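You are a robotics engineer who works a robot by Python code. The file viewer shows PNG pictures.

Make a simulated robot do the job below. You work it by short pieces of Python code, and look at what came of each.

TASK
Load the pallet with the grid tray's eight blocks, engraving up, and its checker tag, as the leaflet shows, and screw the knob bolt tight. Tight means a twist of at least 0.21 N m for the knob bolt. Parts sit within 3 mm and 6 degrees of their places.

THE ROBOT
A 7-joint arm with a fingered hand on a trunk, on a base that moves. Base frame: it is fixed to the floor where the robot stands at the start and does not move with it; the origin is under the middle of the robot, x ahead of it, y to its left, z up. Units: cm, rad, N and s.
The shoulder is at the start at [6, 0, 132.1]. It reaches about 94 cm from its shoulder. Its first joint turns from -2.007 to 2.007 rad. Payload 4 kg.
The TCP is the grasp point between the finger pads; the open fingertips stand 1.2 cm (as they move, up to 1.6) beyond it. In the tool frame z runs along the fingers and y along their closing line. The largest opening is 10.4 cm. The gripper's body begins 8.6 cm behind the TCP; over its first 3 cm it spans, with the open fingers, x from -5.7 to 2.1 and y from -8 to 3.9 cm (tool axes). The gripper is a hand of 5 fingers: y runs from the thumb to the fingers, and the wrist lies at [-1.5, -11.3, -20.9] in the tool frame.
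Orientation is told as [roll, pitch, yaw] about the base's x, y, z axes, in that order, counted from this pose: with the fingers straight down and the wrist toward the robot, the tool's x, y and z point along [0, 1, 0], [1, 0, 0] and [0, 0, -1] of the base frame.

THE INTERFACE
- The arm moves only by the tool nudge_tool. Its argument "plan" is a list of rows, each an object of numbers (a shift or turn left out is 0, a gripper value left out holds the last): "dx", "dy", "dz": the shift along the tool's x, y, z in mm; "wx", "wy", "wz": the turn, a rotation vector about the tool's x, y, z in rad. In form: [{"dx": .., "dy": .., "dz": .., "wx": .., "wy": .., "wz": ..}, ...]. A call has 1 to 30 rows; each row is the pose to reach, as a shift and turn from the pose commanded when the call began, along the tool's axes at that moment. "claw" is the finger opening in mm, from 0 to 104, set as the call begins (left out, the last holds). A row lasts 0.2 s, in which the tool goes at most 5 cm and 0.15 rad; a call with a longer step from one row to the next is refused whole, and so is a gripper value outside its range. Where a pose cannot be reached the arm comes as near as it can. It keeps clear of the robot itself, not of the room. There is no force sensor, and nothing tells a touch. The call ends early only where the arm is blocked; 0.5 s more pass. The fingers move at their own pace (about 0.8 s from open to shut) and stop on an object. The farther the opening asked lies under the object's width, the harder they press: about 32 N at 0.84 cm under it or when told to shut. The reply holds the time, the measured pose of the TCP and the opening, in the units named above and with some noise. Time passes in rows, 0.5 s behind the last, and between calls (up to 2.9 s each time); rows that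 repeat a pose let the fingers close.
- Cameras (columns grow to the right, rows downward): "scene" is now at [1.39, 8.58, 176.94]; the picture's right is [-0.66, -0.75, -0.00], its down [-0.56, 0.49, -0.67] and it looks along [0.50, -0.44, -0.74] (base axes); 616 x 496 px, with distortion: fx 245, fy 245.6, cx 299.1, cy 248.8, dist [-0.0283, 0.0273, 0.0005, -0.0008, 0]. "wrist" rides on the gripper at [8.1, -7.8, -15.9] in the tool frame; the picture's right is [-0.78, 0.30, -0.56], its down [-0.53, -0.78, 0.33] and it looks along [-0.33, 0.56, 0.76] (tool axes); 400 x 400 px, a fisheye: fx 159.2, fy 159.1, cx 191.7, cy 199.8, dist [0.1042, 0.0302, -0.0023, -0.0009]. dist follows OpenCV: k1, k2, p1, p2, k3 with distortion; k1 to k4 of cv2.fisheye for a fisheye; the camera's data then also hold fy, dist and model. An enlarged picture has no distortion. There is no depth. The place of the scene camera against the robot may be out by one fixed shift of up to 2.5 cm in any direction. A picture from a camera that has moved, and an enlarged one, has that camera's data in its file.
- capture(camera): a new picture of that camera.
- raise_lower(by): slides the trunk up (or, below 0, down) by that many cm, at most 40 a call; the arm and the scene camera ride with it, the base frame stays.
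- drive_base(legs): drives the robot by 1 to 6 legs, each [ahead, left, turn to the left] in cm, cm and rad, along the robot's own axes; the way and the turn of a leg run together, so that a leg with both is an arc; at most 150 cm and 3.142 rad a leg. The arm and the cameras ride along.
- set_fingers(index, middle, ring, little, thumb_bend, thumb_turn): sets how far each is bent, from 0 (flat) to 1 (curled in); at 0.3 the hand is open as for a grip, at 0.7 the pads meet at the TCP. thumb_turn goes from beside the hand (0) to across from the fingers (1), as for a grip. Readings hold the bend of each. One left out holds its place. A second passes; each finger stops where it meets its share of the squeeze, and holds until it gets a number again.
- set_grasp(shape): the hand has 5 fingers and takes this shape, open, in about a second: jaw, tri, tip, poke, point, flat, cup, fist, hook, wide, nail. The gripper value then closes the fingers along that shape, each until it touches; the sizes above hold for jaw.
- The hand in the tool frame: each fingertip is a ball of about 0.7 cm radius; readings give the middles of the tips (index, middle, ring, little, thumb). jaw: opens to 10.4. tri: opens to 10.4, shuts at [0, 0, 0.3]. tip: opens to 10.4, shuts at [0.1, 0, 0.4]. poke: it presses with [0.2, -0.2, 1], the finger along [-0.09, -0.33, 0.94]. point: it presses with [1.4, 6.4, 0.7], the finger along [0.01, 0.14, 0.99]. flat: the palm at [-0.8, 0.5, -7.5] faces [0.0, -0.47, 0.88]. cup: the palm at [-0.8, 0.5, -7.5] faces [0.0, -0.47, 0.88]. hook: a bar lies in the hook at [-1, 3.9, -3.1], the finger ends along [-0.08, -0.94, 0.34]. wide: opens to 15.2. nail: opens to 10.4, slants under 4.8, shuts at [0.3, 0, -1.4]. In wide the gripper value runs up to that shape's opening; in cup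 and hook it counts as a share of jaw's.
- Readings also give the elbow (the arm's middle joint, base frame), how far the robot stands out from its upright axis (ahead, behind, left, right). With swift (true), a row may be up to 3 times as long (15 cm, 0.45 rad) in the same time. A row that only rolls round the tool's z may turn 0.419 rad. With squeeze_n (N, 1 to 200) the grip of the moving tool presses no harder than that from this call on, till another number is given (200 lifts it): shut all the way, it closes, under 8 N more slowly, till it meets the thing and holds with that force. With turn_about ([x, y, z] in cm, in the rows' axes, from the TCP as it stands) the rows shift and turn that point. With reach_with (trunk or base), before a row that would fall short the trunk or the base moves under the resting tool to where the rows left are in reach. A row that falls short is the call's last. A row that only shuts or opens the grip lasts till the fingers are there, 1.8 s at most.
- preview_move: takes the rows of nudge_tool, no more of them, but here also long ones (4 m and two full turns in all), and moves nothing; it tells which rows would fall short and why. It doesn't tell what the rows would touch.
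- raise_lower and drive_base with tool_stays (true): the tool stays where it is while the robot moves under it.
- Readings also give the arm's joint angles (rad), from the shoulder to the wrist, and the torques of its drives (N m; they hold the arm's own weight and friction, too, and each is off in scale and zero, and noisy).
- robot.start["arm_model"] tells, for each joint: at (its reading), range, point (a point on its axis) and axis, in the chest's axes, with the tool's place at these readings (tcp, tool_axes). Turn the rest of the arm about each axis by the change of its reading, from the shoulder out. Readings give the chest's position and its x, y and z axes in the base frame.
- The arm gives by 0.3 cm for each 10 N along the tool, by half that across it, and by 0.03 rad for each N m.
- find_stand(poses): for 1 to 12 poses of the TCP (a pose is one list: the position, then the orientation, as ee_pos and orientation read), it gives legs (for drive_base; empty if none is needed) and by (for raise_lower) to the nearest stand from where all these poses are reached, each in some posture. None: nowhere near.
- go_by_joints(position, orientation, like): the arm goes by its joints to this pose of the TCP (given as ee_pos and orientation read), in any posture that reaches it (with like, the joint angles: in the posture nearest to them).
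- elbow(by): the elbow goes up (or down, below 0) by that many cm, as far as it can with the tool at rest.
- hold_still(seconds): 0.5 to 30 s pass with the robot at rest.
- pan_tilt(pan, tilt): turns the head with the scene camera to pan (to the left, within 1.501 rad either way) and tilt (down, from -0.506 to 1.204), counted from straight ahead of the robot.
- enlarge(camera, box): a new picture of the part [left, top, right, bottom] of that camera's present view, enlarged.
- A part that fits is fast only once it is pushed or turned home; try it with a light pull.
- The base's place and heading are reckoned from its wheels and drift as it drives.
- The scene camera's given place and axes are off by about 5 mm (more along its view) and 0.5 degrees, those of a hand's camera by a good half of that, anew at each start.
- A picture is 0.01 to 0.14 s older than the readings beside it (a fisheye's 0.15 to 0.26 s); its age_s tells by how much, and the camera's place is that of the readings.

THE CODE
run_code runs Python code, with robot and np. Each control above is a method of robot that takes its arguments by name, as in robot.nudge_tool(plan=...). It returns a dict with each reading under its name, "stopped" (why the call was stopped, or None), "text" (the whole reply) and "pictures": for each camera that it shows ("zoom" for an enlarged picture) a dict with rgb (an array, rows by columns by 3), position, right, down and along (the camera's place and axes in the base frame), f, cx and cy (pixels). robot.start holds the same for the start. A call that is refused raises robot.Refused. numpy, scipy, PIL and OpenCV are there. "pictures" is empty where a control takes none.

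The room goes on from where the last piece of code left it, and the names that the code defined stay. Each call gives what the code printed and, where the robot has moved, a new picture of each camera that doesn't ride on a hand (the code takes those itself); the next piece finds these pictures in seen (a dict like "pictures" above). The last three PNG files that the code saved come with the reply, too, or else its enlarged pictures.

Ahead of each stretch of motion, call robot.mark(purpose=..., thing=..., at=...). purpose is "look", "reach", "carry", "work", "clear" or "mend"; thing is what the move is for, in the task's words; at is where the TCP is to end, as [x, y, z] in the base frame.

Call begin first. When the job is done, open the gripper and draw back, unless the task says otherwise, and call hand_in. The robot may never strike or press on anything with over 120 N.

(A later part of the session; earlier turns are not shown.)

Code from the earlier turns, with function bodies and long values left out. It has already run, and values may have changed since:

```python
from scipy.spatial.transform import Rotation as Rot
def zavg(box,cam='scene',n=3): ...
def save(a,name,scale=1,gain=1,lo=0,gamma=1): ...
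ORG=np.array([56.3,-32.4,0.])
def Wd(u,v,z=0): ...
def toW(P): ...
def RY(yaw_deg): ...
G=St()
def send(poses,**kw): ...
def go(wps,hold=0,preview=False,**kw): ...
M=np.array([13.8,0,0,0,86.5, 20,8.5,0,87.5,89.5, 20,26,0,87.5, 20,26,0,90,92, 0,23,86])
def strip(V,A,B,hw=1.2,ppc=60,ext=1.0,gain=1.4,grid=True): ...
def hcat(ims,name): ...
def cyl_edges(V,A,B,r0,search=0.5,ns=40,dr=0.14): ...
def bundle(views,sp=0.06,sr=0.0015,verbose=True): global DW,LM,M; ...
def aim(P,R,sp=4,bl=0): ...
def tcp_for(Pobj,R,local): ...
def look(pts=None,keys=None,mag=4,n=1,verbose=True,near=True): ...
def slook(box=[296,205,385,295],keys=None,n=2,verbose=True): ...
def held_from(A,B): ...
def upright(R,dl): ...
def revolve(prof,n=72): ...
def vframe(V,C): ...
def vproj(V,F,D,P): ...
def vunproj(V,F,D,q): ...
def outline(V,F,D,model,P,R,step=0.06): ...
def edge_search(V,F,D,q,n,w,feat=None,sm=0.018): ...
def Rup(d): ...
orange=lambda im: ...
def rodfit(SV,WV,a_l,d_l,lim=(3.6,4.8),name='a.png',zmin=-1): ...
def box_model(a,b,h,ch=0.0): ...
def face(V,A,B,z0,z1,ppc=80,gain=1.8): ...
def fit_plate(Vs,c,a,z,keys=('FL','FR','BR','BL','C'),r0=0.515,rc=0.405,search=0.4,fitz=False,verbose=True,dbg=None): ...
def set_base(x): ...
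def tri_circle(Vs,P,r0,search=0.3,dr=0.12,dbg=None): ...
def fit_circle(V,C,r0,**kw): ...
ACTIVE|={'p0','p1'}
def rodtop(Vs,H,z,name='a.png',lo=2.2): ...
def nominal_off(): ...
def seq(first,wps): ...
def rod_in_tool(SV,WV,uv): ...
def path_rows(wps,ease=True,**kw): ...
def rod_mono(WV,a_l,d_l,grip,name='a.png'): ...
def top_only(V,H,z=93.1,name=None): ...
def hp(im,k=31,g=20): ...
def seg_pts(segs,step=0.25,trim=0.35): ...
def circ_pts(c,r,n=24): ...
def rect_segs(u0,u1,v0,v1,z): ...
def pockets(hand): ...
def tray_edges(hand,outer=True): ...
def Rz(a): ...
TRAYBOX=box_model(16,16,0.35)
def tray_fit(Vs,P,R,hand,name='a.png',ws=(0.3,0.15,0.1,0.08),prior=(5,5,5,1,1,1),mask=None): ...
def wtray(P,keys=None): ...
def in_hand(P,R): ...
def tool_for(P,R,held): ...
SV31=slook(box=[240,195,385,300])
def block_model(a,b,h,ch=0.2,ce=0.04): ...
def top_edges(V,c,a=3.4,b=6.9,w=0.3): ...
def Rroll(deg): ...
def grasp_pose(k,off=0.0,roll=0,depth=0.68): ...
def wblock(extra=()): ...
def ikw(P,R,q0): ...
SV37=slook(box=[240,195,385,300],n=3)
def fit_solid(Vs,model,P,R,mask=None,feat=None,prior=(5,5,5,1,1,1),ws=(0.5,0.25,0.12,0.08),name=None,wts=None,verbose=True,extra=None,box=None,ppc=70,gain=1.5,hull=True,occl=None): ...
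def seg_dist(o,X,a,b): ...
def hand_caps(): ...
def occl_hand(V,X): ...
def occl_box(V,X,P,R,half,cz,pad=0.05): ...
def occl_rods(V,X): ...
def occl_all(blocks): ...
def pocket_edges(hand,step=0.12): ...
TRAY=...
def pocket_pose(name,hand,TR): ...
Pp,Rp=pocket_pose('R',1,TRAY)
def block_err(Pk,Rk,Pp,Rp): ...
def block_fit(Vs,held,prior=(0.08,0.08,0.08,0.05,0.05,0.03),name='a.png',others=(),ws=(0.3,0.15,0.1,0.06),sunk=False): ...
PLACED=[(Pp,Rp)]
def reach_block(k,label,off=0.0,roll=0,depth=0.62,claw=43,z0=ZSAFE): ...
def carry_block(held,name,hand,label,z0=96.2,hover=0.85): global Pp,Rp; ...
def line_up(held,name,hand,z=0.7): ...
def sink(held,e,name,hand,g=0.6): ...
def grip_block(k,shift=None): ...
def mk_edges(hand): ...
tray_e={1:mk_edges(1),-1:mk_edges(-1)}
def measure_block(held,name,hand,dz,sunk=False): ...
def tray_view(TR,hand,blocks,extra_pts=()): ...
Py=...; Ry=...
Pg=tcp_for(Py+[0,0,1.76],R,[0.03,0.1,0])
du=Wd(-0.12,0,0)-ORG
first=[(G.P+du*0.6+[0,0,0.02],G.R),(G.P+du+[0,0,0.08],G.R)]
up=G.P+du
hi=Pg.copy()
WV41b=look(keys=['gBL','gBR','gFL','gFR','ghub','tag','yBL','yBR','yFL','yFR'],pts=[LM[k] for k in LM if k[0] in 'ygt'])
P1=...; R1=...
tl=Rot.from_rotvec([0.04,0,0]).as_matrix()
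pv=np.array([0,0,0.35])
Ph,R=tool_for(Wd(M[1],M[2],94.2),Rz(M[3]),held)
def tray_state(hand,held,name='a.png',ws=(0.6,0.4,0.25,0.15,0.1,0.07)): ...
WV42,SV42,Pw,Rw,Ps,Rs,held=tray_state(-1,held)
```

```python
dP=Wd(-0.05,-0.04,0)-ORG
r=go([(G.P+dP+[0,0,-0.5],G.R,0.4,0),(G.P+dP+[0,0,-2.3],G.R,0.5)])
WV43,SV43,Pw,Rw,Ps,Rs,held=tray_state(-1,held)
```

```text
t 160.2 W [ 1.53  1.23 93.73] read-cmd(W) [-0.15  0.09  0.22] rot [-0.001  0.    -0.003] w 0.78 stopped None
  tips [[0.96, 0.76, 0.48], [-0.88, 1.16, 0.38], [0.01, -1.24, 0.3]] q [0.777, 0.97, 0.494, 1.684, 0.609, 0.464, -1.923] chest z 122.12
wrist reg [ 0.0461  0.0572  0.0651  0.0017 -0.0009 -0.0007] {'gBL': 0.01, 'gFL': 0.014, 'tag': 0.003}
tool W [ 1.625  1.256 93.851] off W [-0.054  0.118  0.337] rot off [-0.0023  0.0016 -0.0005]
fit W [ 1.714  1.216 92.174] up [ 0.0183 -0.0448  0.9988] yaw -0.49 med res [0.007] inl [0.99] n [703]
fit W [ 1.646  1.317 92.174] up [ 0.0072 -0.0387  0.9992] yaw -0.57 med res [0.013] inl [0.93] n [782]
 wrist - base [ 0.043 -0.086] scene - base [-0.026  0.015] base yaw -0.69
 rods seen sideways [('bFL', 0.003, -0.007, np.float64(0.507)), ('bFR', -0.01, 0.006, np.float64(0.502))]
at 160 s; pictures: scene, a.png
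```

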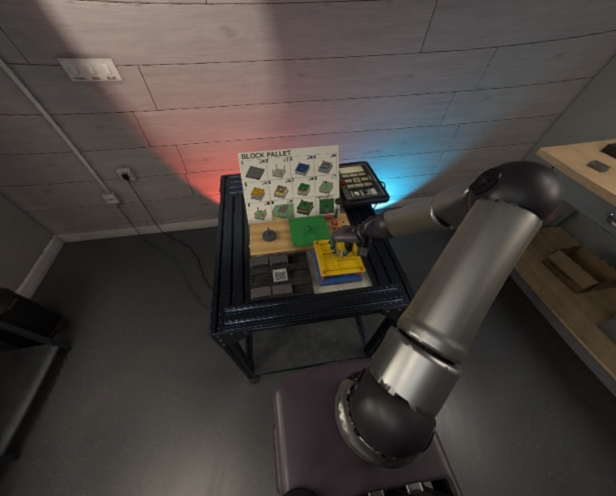

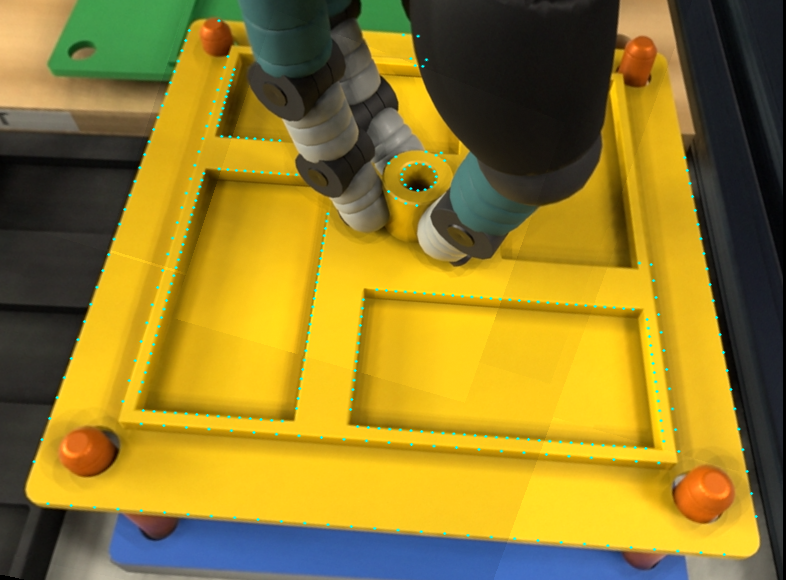

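```python
G.off[2]=0.25
P1,R=tool_for(Wd(M[1],M[2],90.4),Rz(M[3]),held);P3,_=tool_for(Wd(M[1],M[2],89.46),Rz(M[3]),held)
r=go([aim(P1,R,1.0),aim(P3,R,0.4)])
WV44,SV44,Pw,Rw,Ps,Rs,held=tray_state(-1,held);print(r['joint torques'])
```

```text
t 161.8 W [ 1.69  1.54 91.24] read-cmd(W) [0.08 0.25 0.36] rot [0.008 0.002 0.001] w 0.78 stopped None
  tips [[0.96, 0.76, 0.48], [-0.99, 1.19, 0.41], [0.01, -1.24, 0.3]] q [0.782, 1.028, 0.515, 1.695, 0.602, 0.372, -1.974] chest z 122.12
wrist reg [-0.0657  0.0246 -0.0244  0.0003 -0.0002 -0.0011] {'gBL': 0.027, 'gFL': 0.005, 'gFR': 0.024, 'tag': 0.005}
tool W [ 1.53   1.429 91.193] off W [-0.075  0.13   0.312] rot off [0.0062 0.0023 0.0011]
fit W [ 1.683  1.303 89.529] up [-0.0012 -0.0053  1.    ] yaw -0.72 med res [0.007] inl [0.98] n [697]
fit W [ 1.66   1.444 89.53 ] up [-0.0106 -0.0082  0.9999] yaw -0.43 med res [0.015] inl [0.85] n [730]
 wrist - base [0.012 0.001] scene - base [-0.011  0.142] base yaw -0.69
 rods seen sideways [('bFL', 0.23, -0.083, np.float64(0.531)), ('bFR', 0.045, -0.109, np.float64(0.498))]
[-0.49, -17.17, 3.73, -5.02, -0.21, 0.49, 0.01]
at 162 s; pictures: scene, a.png
```

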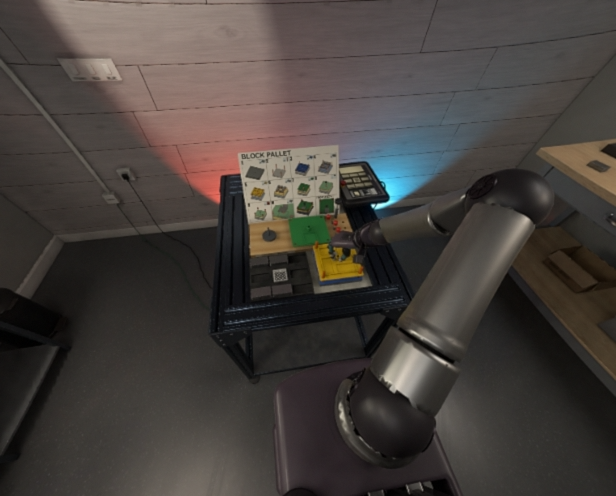

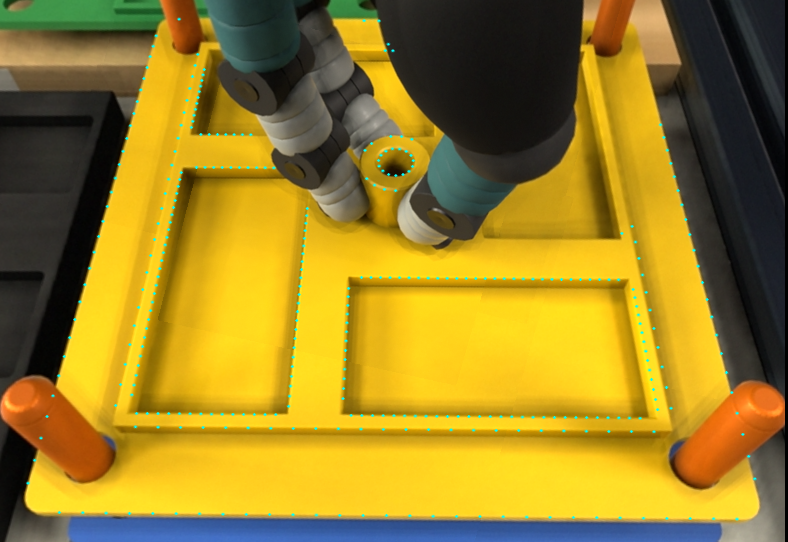

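```python
TRAYB=TRAY;PLACEDB=PLACED+[(Pp,Rp)]
TRAY=(Wd(1.675,1.33,89.52),Rz(np.radians(-0.55)));PLACED=[]
def measure_block(held,name,hand,dz,sunk=False):
    WV=tray_view(TRAY,hand,PLACED+[(Pp+[0,0,dz],Rp)]);G.WV=WV
    Pk,Rk=block_fit([WV],held,others=PLACED,sunk=sunk);e,rv=block_err(Pk,Rk,Pp,Rp);h=in_hand(Pk,Rk);print(' held',h[0].round(3))
    return h,e,rv
h,want=reach_block('fm','fifth block',depth=0.6)
```

```text
t 166.9 W [-6.3  23.32 87.27] read-cmd(W) [-0.03  0.11  0.25] rot [ 0.001 -0.001 -0.003] w 4.33 stopped None
  tips [[0.76, 2.81, 0.32], [-0.95, 2.81, 0.4], [0.04, -2.98, 0.23]] q [0.464, 1.342, 0.925, 2.098, 0.686, -1.073, -1.105] chest z 122.04
wrist reg [ 0.0724  0.0611  0.0126  0.0004 -0.0008  0.0019] {'gFL': 0.008}
tool W [-6.286 23.437 87.318] off W [-0.009  0.233  0.296] rot off [-0.0003  0.0014  0.0007]
fit W [-6.374 23.301 87.532] up [-0. -0.  1.] yaw 0.01 med res [0.002] inl [0.93] n [97]
block top in tool [-0.138 -0.088 -0.213] wanted [ 0.   -0.03 -0.25]
at 167 s; pictures: scene, a.png
```

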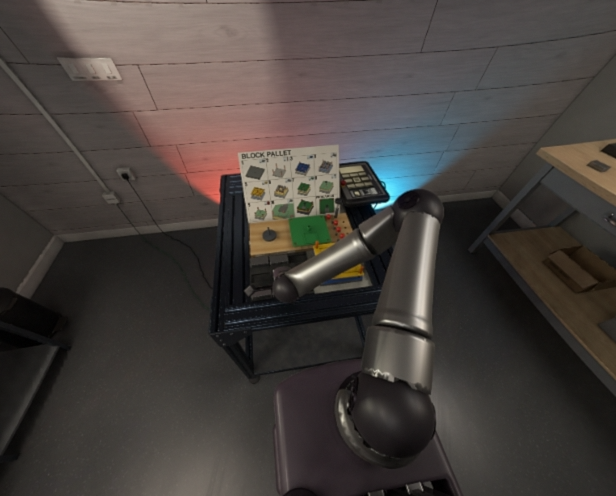

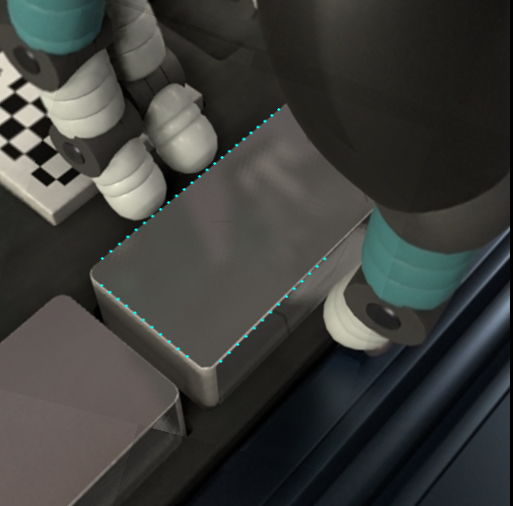

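```python
held=grip_block('fm')
held,e,rv=carry_block(held,'F',-1,'fifth block',hover=0.8)
```

```text
t 168.3 W [-6.31 23.31 87.24] read-cmd(W) [-0.04  0.11  0.22] rot [ 0.002 -0.001 -0.002] w 2.76 stopped None
  tips [[0.92, 2.11, 0.41], [-0.89, 2.14, 0.38], [-0.03, -2.21, 0.33]] q [0.464, 1.342, 0.925, 2.098, 0.684, -1.073, -1.105] chest z 122.04
wrist reg [-0.0045  0.0342 -0.0609  0.0011  0.0008  0.0004] {'gFL': 0.006}
tool W [-6.398 23.385 87.204] off W [-0.122  0.182  0.182] rot off [ 0.001   0.0028 -0.0006]
fit W [-6.399 23.369 87.532] up [ 0.0004 -0.0016  1.    ] yaw 0.43 med res [0.001] inl [1.0] n [76]
held [-0.017 -0.001 -0.328]
t 172.6 W [-2.52 -1.08 92.02] read-cmd(W) [-0.18  0.22  0.1 ] rot [ 0.001 -0.004 -0.001] w 2.75 stopped None
  tips [[0.73, 2.09, 0.41], [-0.89, 2.14, 0.38], [-0.03, -2.21, 0.33]] q [1.101, 1.122, 0.901, 2.04, 0.754, -0.503, -1.592] chest z 122.26
fit W [ 1.669  1.442 89.409] up [ 0.0031 -0.0019  1.    ] yaw -0.61 med res [0.01] inl [0.86] n [787]
tool W [-2.589 -1.186 92.099] off W [-0.247  0.113  0.177] rot off [-0.0048 -0.003   0.0029]
fit W [-2.6   -1.222 92.426] up [ 0.0283 -0.0065  0.9996] yaw -0.08 med res [0.007] inl [0.99] n [250]
 bottom - pocket floor (u,v,z) [-0.148 -0.175  0.707] rot [0.0064 0.0284 0.008 ]
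 held [-0.041 -0.008 -0.327]
at 173 s; pictures: scene, b.png, a.png
```

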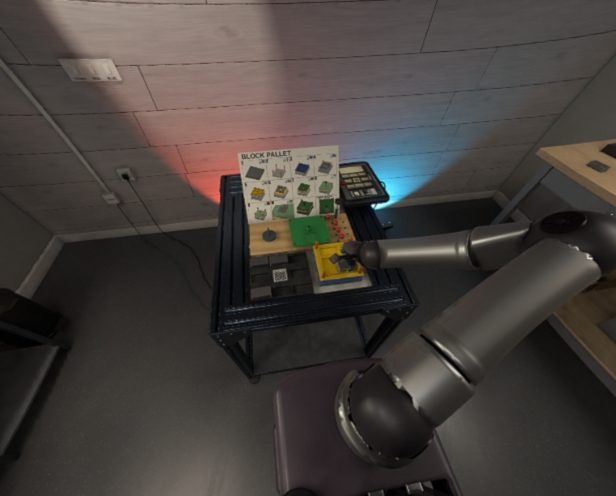

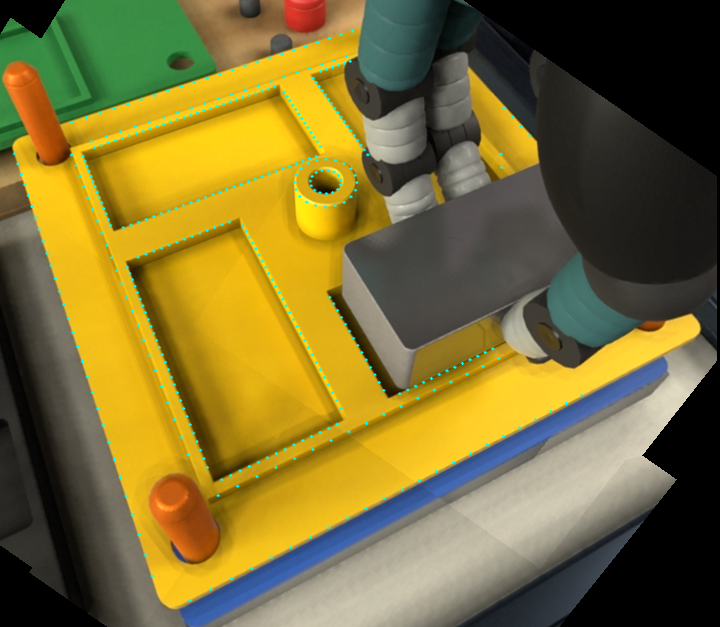

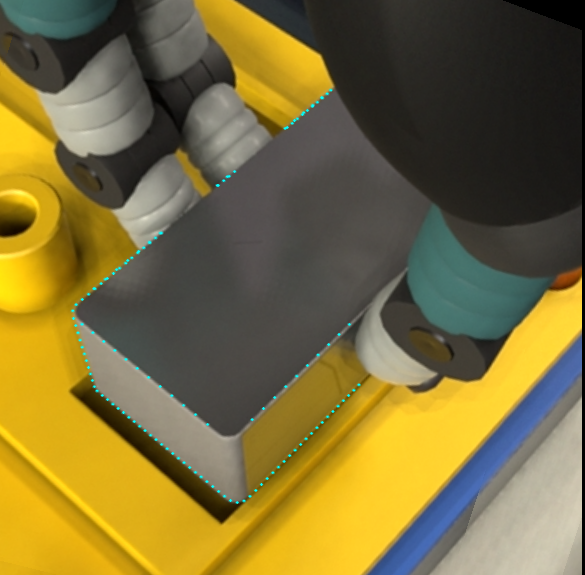

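```python
SV45=slook(box=[240,195,385,300])
Ps,Rs=fit_solid([SV45],TRAYBOX,*TRAY,extra=tray_e[-1],hull=False,ws=(0.22,0.15,0.1,0.07),occl=occl_all([(Pp+[0,0,0.7],Rp)]),prior=(1,1,0.002,1e-4,1e-4,0.05),name='c.png',ppc=40,box=0.3)
def scene_on_tray(SV,hand,blocks):
    Ps,Rs=fit_solid([SV],TRAYBOX,*TRAY,extra=tray_e[hand],hull=False,ws=(0.22,0.15,0.1,0.07),occl=occl_all(blocks),prior=(1,1,0.002,1e-4,1e-4,0.05))
    SV.p=SV.p+TRAY[0]-Ps;return SV
scene_on_tray(SV45,-1,[(Pp+[0,0,0.7],Rp)])
Pk,Rk=block_fit([G.WV,SV45],held);block_err(Pk,Rk,Pp,Rp);print(in_hand(Pk,Rk)[0])
```

```text
scene reg [ 0.0168 -0.0249 -0.0431  0.0004 -0.0002 -0.0003] {'gBL': 0.003, 'gBR': 0.006, 'gFL': 0.005, 'gFR': 0.009, 'ghub': 0.009, 'p0': 0.026, 'tag': 0.002}
fit W [ 1.647  1.405 89.52 ] up [-0. -0.  1.] yaw -0.73 med res [0.013] inl [0.85] n [547]
fit W [ 1.647  1.405 89.52 ] up [-0. -0.  1.] yaw -0.73 med res [0.013] inl [0.85] n [547]
fit W [-2.606 -1.212 92.44 ] up [ 0.0317 -0.0072  0.9995] yaw -0.13 med res [0.008, 0.011] inl [0.99, 0.96] n [251, 92]
 bottom - pocket floor (u,v,z) [-0.161 -0.163  0.721] rot [0.007  0.0317 0.0073]
[-0.03021049 -0.0143485  -0.34049024]
at 173 s; pictures: c.png, a.png
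```

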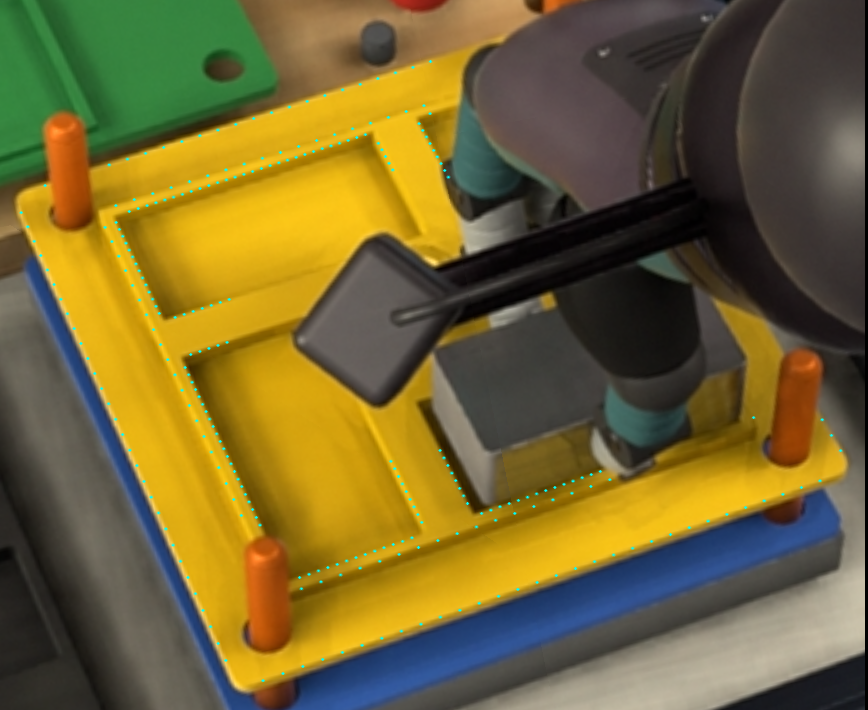

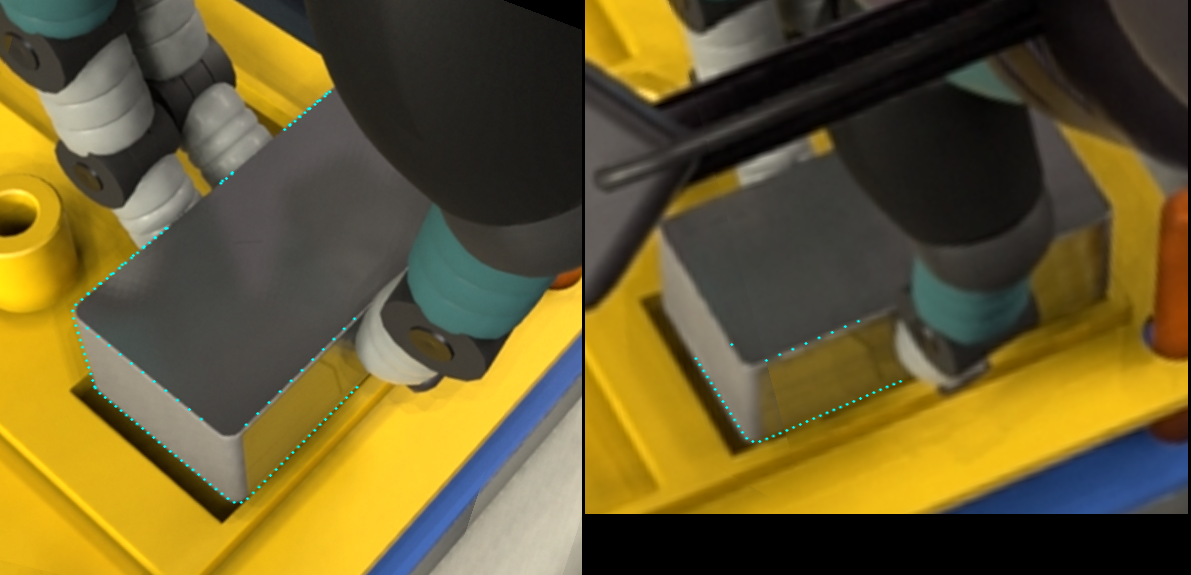

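```python
held,e,rv=line_up(held,'F',-1,z=0.68)
if np.abs(e[:2]).max()<0.1 and abs(rv[2])<0.015: held,e,rv=sink(held,e,'F',-1,g=0.5)
```

```text
t 173.4 W [-2.29 -0.89 92.09] read-cmd(W) [-0.05  0.22  0.19] rot [0.002 0.004 0.002] w 2.75 stopped None
  tips [[0.73, 2.09, 0.41], [-0.89, 2.14, 0.38], [-0.03, -2.21, 0.33]] q [1.117, 1.145, 0.92, 2.051, 0.703, -0.534, -1.564] chest z 122.26
fit W [ 1.761  1.388 89.578] up [ 0.0001 -0.0006  1.    ] yaw -0.54 med res [0.01] inl [0.92] n [761]
tool W [-2.515 -1.068 92.087] off W [-0.271  0.046  0.192] rot off [0.002  0.0053 0.0035]
fit W [-2.534 -1.103 92.418] up [ 0.0113 -0.0054  0.9999] yaw -0.49 med res [0.005] inl [1.0] n [251]
 bottom - pocket floor (u,v,z) [-0.045 -0.057  0.698] rot [0.0053 0.0114 0.001 ]
 held [-0.04  -0.009 -0.331]
t 174.9 W [-2.47 -0.95 91.56] read-cmd(W) [-0.25  0.14  0.32] rot [0.004 0.004 0.003] w 2.74 stopped None
  tips [[0.73, 2.09, 0.41], [-0.79, 2.17, 0.33], [0.05, -2.17, 0.2]] q [1.122, 1.178, 0.925, 2.044, 0.691, -0.55, -1.58] chest z 122.29
fit W [ 1.741  1.375 89.637] up [ 0.0001 -0.0036  1.    ] yaw -0.59 med res [0.009] inl [0.87] n [763]
tool W [-2.372 -0.915 91.441] off W [-0.151  0.171  0.203] rot off [0.0003 0.0047 0.0053]
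fit W [-2.379 -1.049 91.794] up [ 0.0193 -0.0644  0.9977] yaw -0.15 med res [0.004] inl [0.98] n [143]
 bottom - pocket floor (u,v,z) [0.09  0.128 0.079] rot [0.0644 0.0197 0.0063]
 held [-0.14   0.006 -0.352]
at 175 s; pictures: scene, b.png, a.png
```

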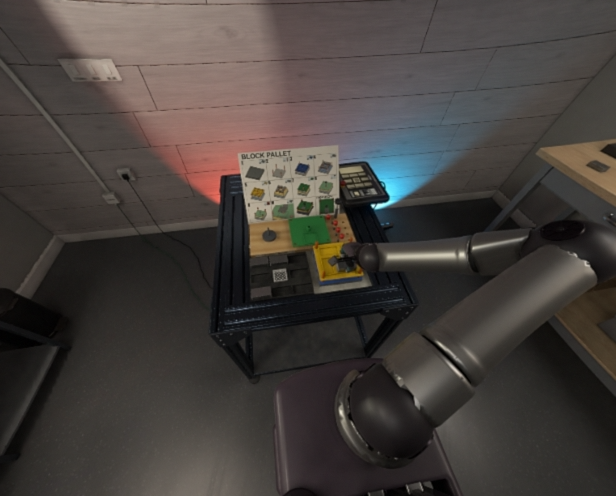

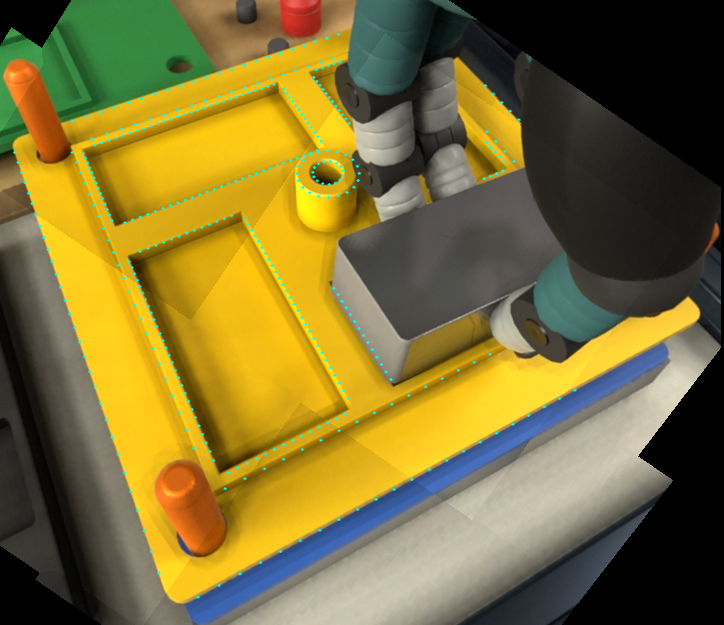

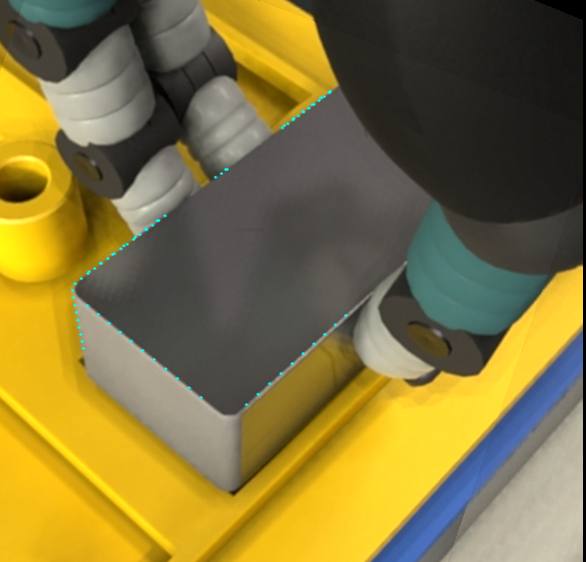

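```python
robot.mark(purpose='mend',thing='fifth block',at=(G.Pt+Wd(0,-0.17,0)-ORG).round(1).tolist())
r=go([(G.P+Wd(-0.02,-0.16,0)-ORG,G.R,0.15)])
held,e,rv=measure_block(held,'F',-1,0,sunk=True)
```

```text
t 175.8 W [-2.42 -1.04 91.52] read-cmd(W) [-0.18  0.21  0.28] rot [0.004 0.004 0.003] w 2.74 stopped None
  tips [[0.73, 2.09, 0.41], [-0.79, 2.17, 0.33], [0.05, -2.17, 0.2]] q [1.126, 1.178, 0.925, 2.042, 0.691, -0.546, -1.581] chest z 122.28
fit W [ 1.775  1.281 89.564] up [-0.0009 -0.0034  1.    ] yaw -0.60 med res [0.01] inl [0.89] n [766]
tool W [-2.468 -0.987 91.518] off W [-0.226  0.259  0.281] rot off [0.0029 0.0053 0.0056]
fit W [-2.458 -1.076 91.848] up [ 0.0173 -0.0676  0.9976] yaw -0.34 med res [0.004] inl [0.99] n [142]
 bottom - pocket floor (u,v,z) [0.016 0.108 0.134] rot [0.0675 0.0178 0.0031]
 held [-0.094  0.02  -0.329]
at 176 s; pictures: scene, b.png, a.png
```

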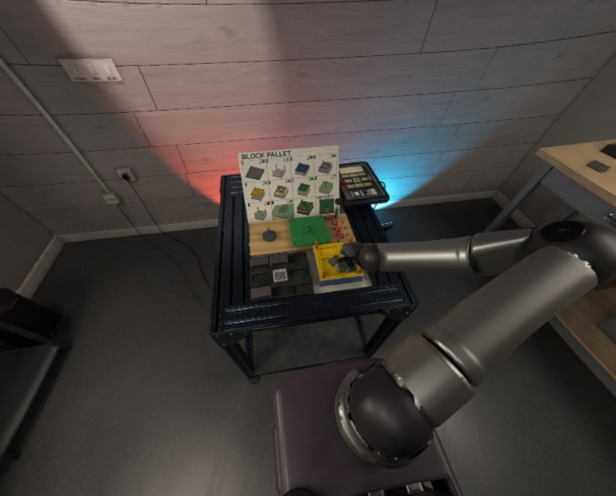

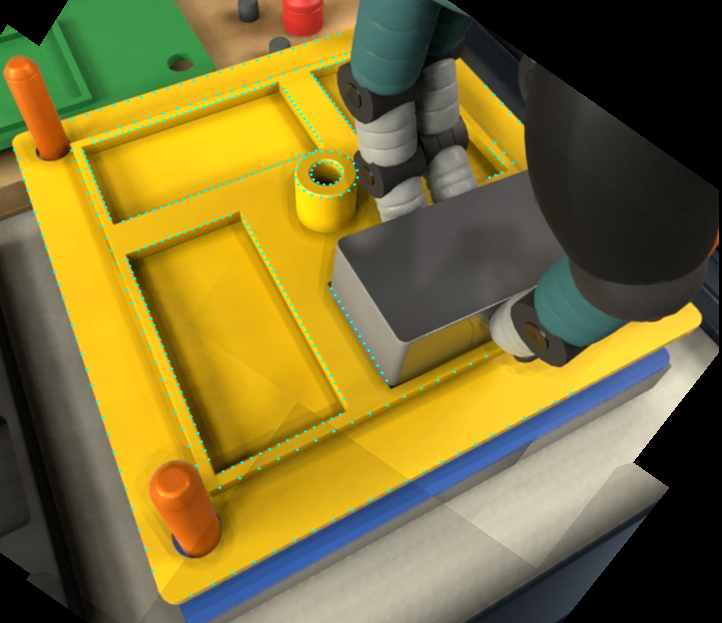

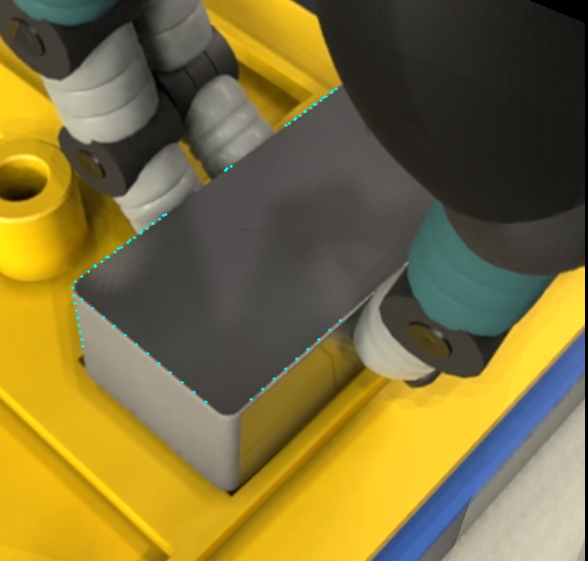

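```python
Ph,R=tool_for(Pp+TRAY[1]@np.array([0,-0.1,0.06]),Rp,held)
mid=G.P+Wd(0,-0.22,0.14)-ORG
r=go([(G.P+[0,0,0.12],G.R,0.15),(mid,G.R,0.2),aim(Ph,R,0.7)])
held,e,rv=measure_block(held,'F',-1,0,sunk=True)
```

```text
t 177.7 W [-2.39 -1.16 91.39] read-cmd(W) [-0.1   0.16  0.23] rot [ 0.01  -0.    -0.002] w 2.71 stopped None
  tips [[0.73, 2.09, 0.41], [-0.89, 2.04, 0.39], [0.08, -2.34, 0.28]] q [1.105, 1.19, 0.927, 2.065, 0.634, -0.641, -1.552] chest z 122.28
fit W [ 1.77   1.287 89.511] up [ 0.0005 -0.0019  1.    ] yaw -0.57 med res [0.011] inl [0.93] n [760]
tool W [-2.43  -1.057 91.418] off W [-0.138  0.27   0.255] rot off [0.0059 0.0034 0.0007]
fit W [-2.453 -1.094 91.71 ] up [-0.0099  0.023   0.9997] yaw -2.15 med res [0.004] inl [0.97] n [141]
 bottom - pocket floor (u,v,z) [ 0.083 -0.109 -0.009] rot [-0.0228 -0.0105 -0.0281]
 held [-0.06  -0.009 -0.289]
at 178 s; pictures: scene, b.png, a.png
```

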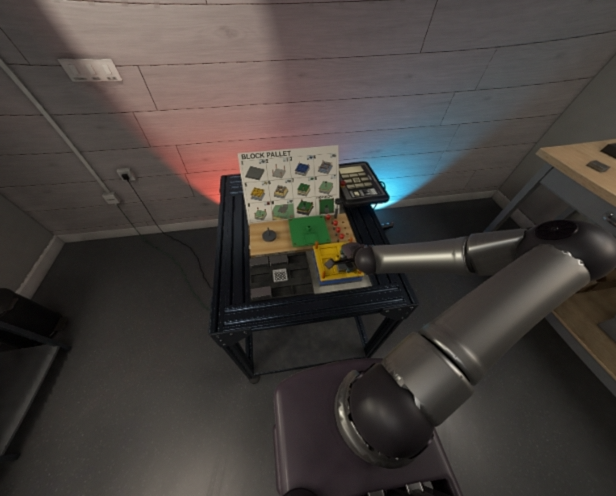

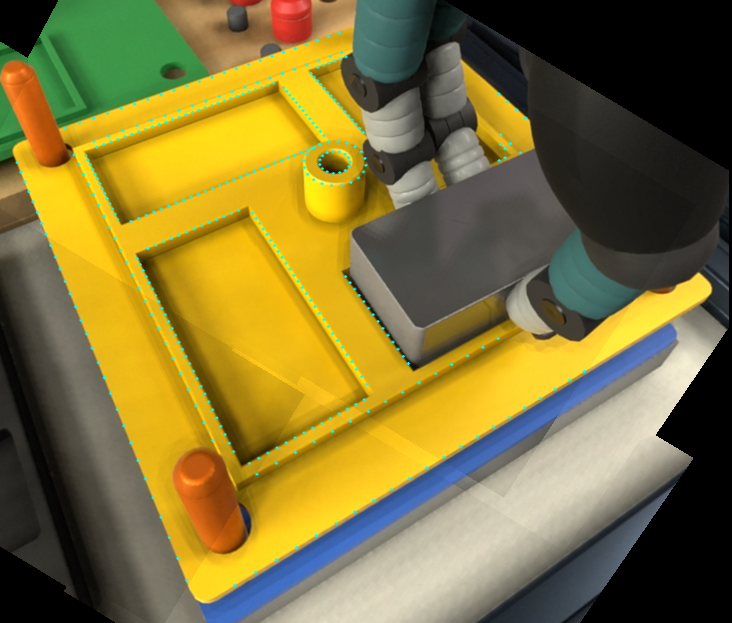

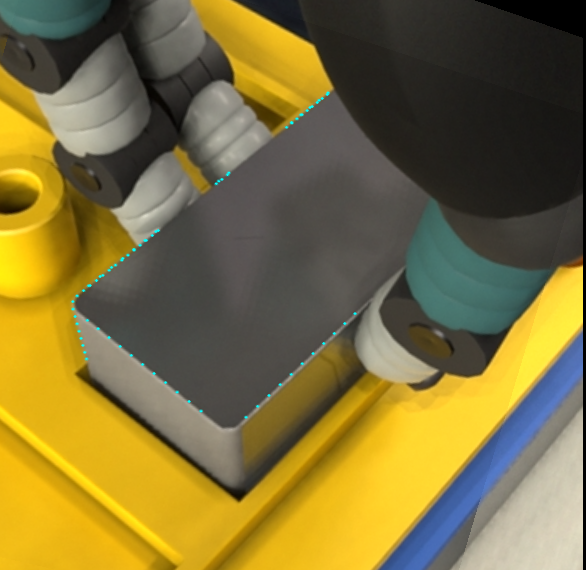

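```python
z=zavg([322,245,372,286],n=3);save(z['rgb'],'c.png',1.6,gain=1.4)
```

```text
at 178 s; pictures: c.png
```

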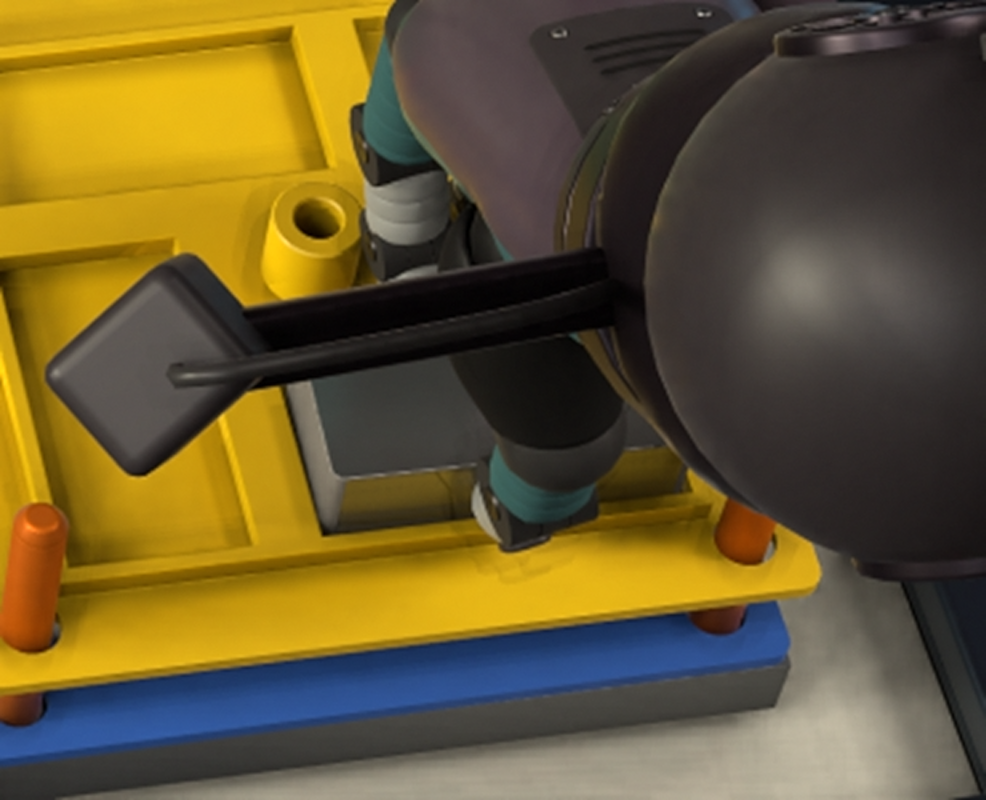

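```python
PLACED.append((Pp,Rp))
h,want=reach_block('bm','sixth block',depth=0.62)
```

```text
t 182.8 W [ 6.95 23.18 87.25] read-cmd(W) [-0.11  0.14  0.24] rot [-0.001  0.001 -0.001] w 4.36 stopped None
  tips [[0.78, 2.89, 0.4], [-0.87, 2.93, 0.31], [0.04, -2.89, 0.32]] q [0.407, 1.379, 0.944, 1.677, 0.892, -0.845, -1.44] chest z 122.27
wrist reg [ 0.0237 -0.0023  0.0405 -0.0006 -0.0008  0.0003] {'gBL': 0.004}
tool W [ 6.98  23.249 87.124] off W [-0.078  0.208  0.11 ] rot off [-0.0016  0.0024  0.0009]
fit W [ 6.937 23.198 87.544] up [-0. -0.  1.] yaw -0.14 med res [0.003] inl [0.97] n [98]
block top in tool [-0.054 -0.042 -0.42 ] wanted [-0.   -0.03 -0.27]
at 183 s; pictures: scene, a.png
```

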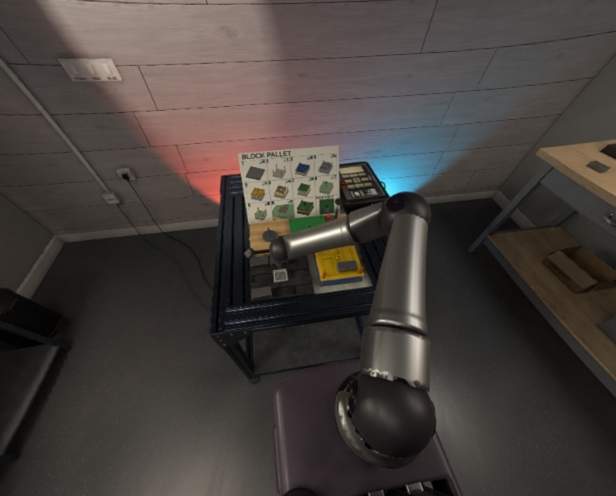

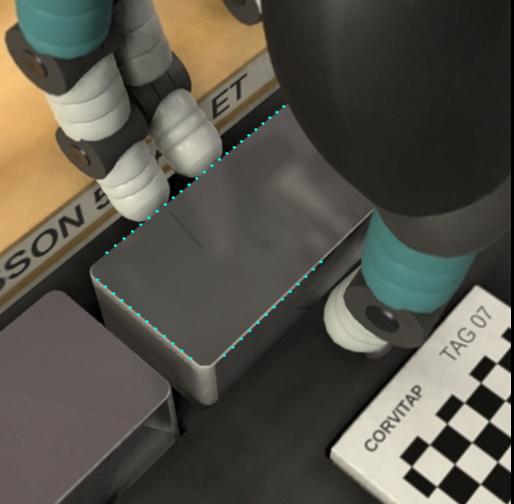

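```python
def carry_block(held,name,hand,label,z0=96.2,hover=0.75):
    global Pp,Rp
    Pp,Rp=pocket_pose(name,hand,TRAY)
    G.off=Wd(-0.2,0.24,0.24)-ORG;G.roff=Rot.from_rotvec([0.002,0.001,0.0]).as_matrix()
    Ph,R=tool_for(Pp+[0,0,hover],Rp,held)
    robot.mark(purpose='carry',thing=label,at=(Ph-[0,0,hover]).round(1).tolist())
    up=G.P.copy();up[2]=z0;hi=Ph.copy();hi[2]=z0+0.25
    r=go([(G.P+[0,0,0.8],G.R,0.7,0),(up,G.R,3.0,1.6),aim(hi,R,4.4,1.6),aim(Ph+[0,0,0.45],R,1.6),aim(Ph,R,0.35)])
    return measure_block(held,name,hand,hover)
def measure_block(held,name,hand,dz,sunk=False):
    bl=PLACED+[(Pp+[0,0,dz],Rp)]
    WV=tray_view(TRAY,hand,bl);G.WV=WV;Vs=[WV]
    if name in 'RL':
        Pk,Rk=block_fit(Vs,held,others=PLACED,sunk=sunk,name=None);block_err(Pk,Rk,Pp,Rp)
        SV=slook(box=[240,195,385,300],verbose=False);Vs.append(scene_on_tray(SV,hand,bl))
    Pk,Rk=block_fit(Vs,held,others=PLACED,sunk=sunk);e,rv=block_err(Pk,Rk,Pp,Rp);h=in_hand(Pk,Rk);print(' held',h[0].round(3))
    return h,e,rv
TRAY=(Wd(1.71,1.27,89.52),Rz(np.radians(-0.6)))
held=grip_block('bm')
held,e,rv=carry_block(held,'R',-1,'sixth block')
```

```text
t 183.9 W [ 6.97 23.17 87.2 ] read-cmd(W) [-0.09  0.13  0.19] rot [-0.002  0.002 -0.002] w 2.87 stopped None
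  tips [[0.93, 2.16, 0.46], [-0.96, 2.22, 0.52], [-0.01, -2.32, 0.24]] q [0.408, 1.379, 0.944, 1.677, 0.894, -0.845, -1.44] chest z 122.27
wrist reg [ 0.041  -0.0048  0.0778 -0.001  -0.0014  0.0005] {'gBL': 0.008}
tool W [ 7.022 23.183 87.183] off W [-0.036  0.142  0.17 ] rot off [-0.0028  0.0022  0.0003]
fit W [ 6.916 23.198 87.543] up [ 0.0035 -0.0001  1.    ] yaw -0.10 med res [0.001] inl [0.97] n [90]
held [ 0.013 -0.105 -0.36 ]
t 189.2 W [ 4.2  -2.88 92.12] read-cmd(W) [-0.08  0.18  0.25] rot [ 0.003 -0.005 -0.002] w 2.69 stopped None
  tips [[0.89, 1.99, 0.39], [-0.73, 2.1, 0.41], [-0.01, -2.32, 0.24]] q [0.595, 1.173, 0.307, 1.152, 0.342, 1.134, -2.187] chest z 122.06
fit W [ 1.747  1.181 89.527] up [-0.0032 -0.002   1.    ] yaw -0.64 med res [0.007] inl [0.96] n [621]
tool W [ 4.283 -2.746 92.128] off W [-0.005  0.307  0.257] rot off [ 0.0024 -0.0006 -0.0022]
fit W [ 4.243 -2.807 92.528] up [0.011  0.0208 0.9997] yaw 89.77 med res [0.005] inl [1.0] n [257]
 bottom - pocket floor (u,v,z) [0.147 0.068 0.809] rot [-0.0209  0.0108  0.0064]
fit W [ 1.599  1.272 89.52 ] up [-0.  0.  1.] yaw -1.04 med res [0.017] inl [0.79] n [787]
fit W [ 4.24  -2.806 92.51 ] up [0.0012 0.0184 0.9998] yaw 89.27 med res [0.01, 0.011] inl [1.0, 0.99] n [255, 260]
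 bottom - pocket floor (u,v,z) [0.165 0.075 0.791] rot [-0.0185  0.001  -0.0022]
 held [ 0.039 -0.058 -0.383]
at 189 s; pictures: scene, b.png, a.png
```

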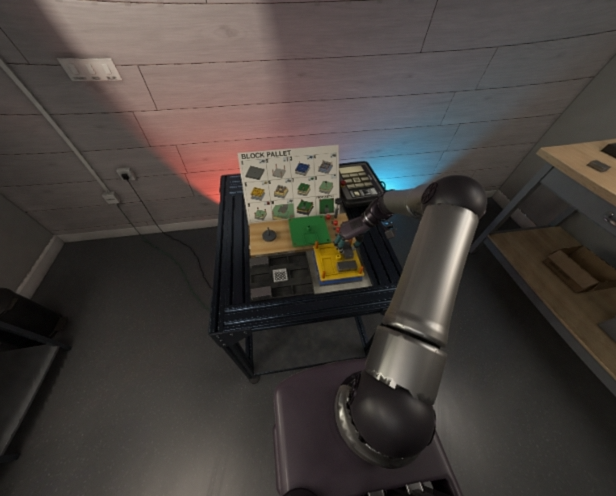

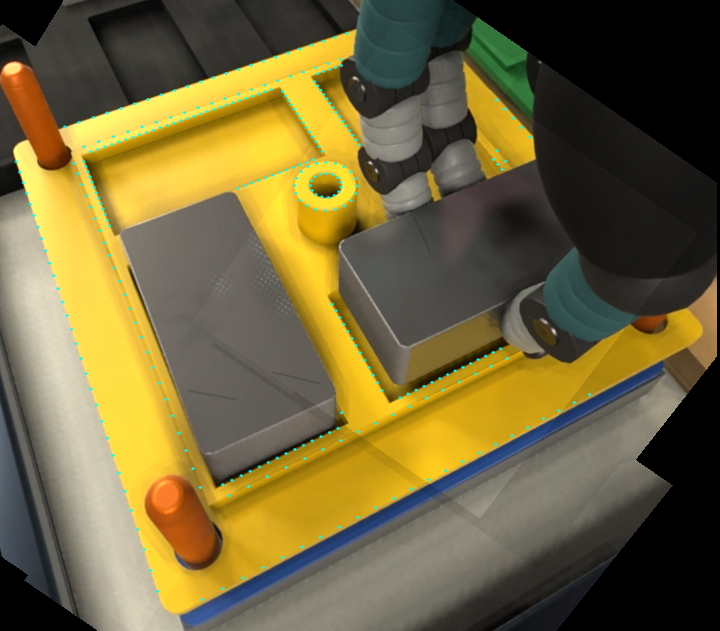

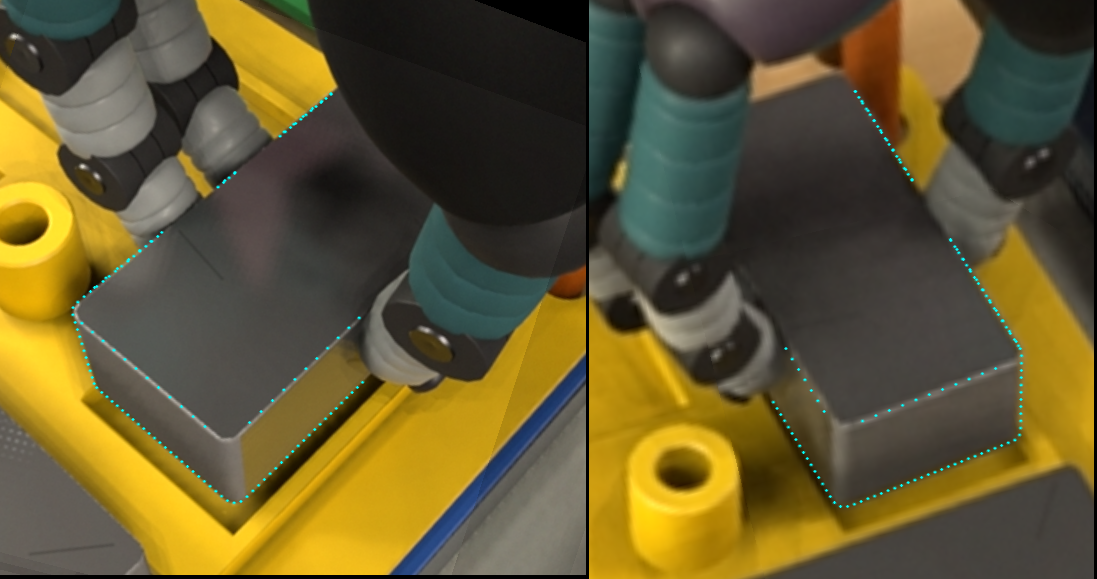

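```python
def shift_up(held,e,name,hand,z=0.64,g=0.85):
    go([(G.P+TRAY[1]@np.array([-e[0]*g,-e[1]*g,z-e[2]]),G.R,0.25)])
    return measure_block(held,name,hand,z)
held,e,rv=shift_up(held,e,'R',-1)
if np.abs(e[:2]).max()<0.085 and abs(rv[2])<0.015: held,e,rv=sink(held,e,'R',-1,g=0.15)
```

```text
t 190.7 W [ 4.08 -3.12 91.92] read-cmd(W) [-0.07 -0.01  0.2 ] rot [ 0.003 -0.005 -0.004] w 2.69 stopped None
  tips [[0.89, 1.99, 0.39], [-0.73, 2.1, 0.41], [-0.01, -2.32, 0.24]] q [0.599, 1.175, 0.307, 1.157, 0.342, 1.131, -2.192] chest z 122.06
fit W [ 1.746  1.012 89.567] up [-0.0026 -0.0011  1.    ] yaw -0.67 med res [0.007] inl [0.96] n [610]
tool W [ 4.1   -2.899 91.884] off W [-0.047  0.216  0.164] rot off [ 0.0021 -0.0007 -0.0026]
fit W [ 3.989 -2.982 92.35 ] up [0.034  0.0395 0.9986] yaw 90.68 med res [0.006] inl [0.99] n [267]
 bottom - pocket floor (u,v,z) [-0.155 -0.15   0.633] rot [-0.0395  0.0341  0.0217]
fit W [ 1.598  1.27  89.52 ] up [-0.  0.  1.] yaw -1.06 med res [0.016] inl [0.8] n [795]
fit W [ 3.937 -2.961 92.28 ] up [-0.0076  0.0207  0.9998] yaw 89.11 med res [0.005, 0.01] inl [0.87, 0.97] n [263, 263]
 bottom - pocket floor (u,v,z) [-0.117 -0.088  0.561] rot [-0.0206 -0.0079 -0.0049]
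 held [ 0.158 -0.062 -0.398]
at 191 s; pictures: scene, b.png, a.png
```

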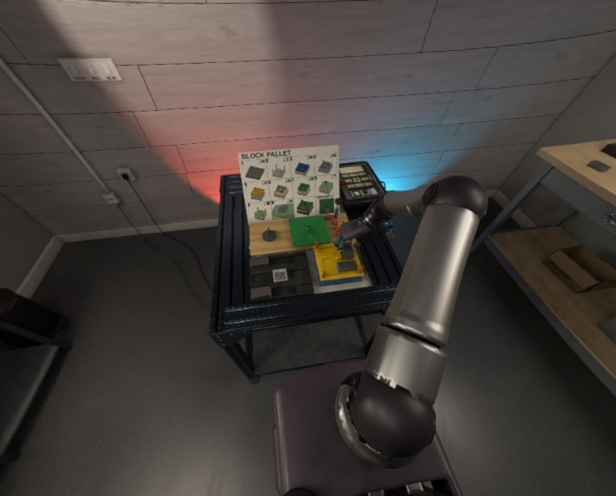

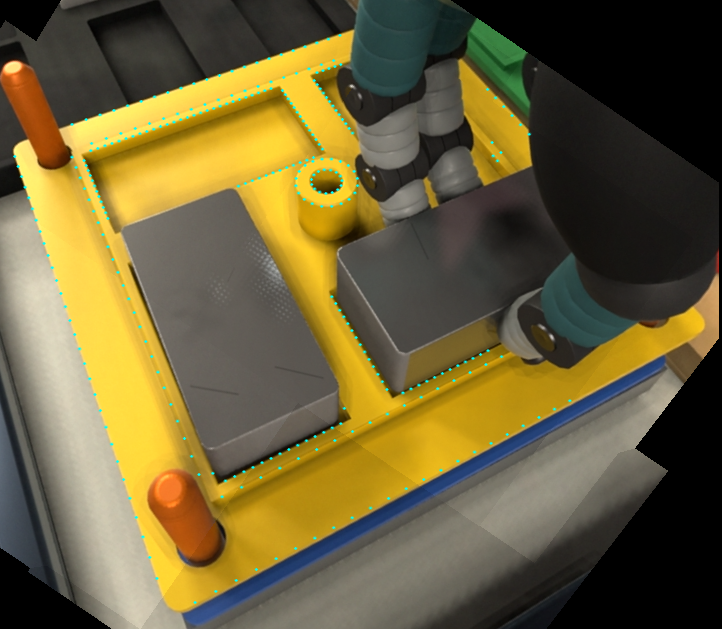

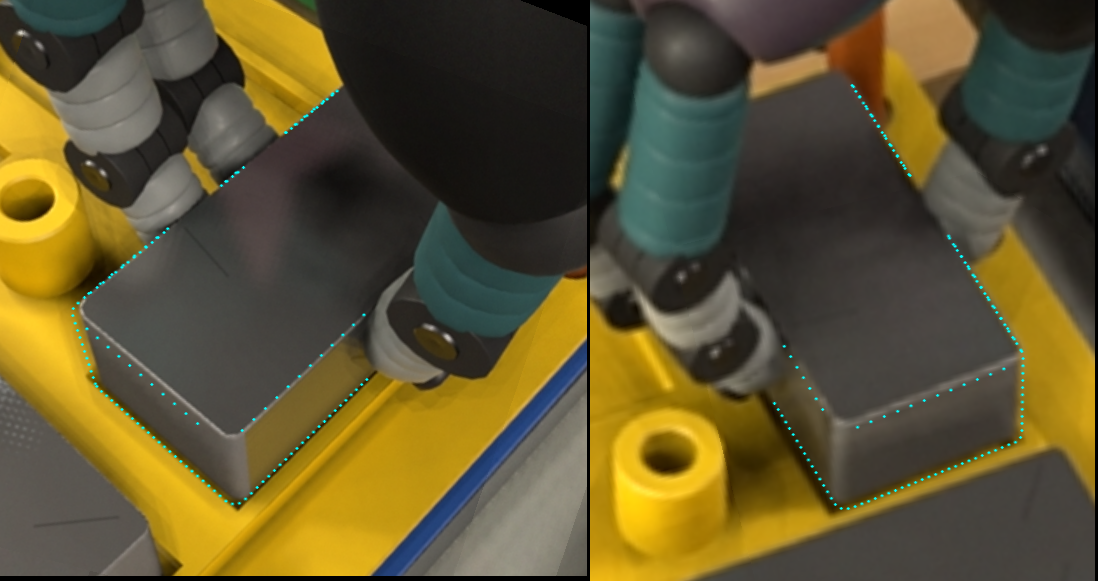

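```python
held=(np.array([0.039,-0.058,-0.383]),held[1])
Pk,Rk=block_fit([G.WV],held,others=PLACED,ws=(0.07,0.05),prior=(0.03,0.03,0.03,0.02,0.02,0.02));e,rv=block_err(Pk,Rk,Pp,Rp);held=in_hand(Pk,Rk);print(held[0])
```

```text
fit W [ 4.06  -2.965 92.304] up [0.0071 0.0375 0.9993] yaw 89.91 med res [0.007] inl [1.0] n [257]
 bottom - pocket floor (u,v,z) [-0.025 -0.128  0.585] rot [-0.0376  0.0069  0.0087]
[ 0.03506994 -0.06391149 -0.42075936]
at 191 s; pictures: a.png
```

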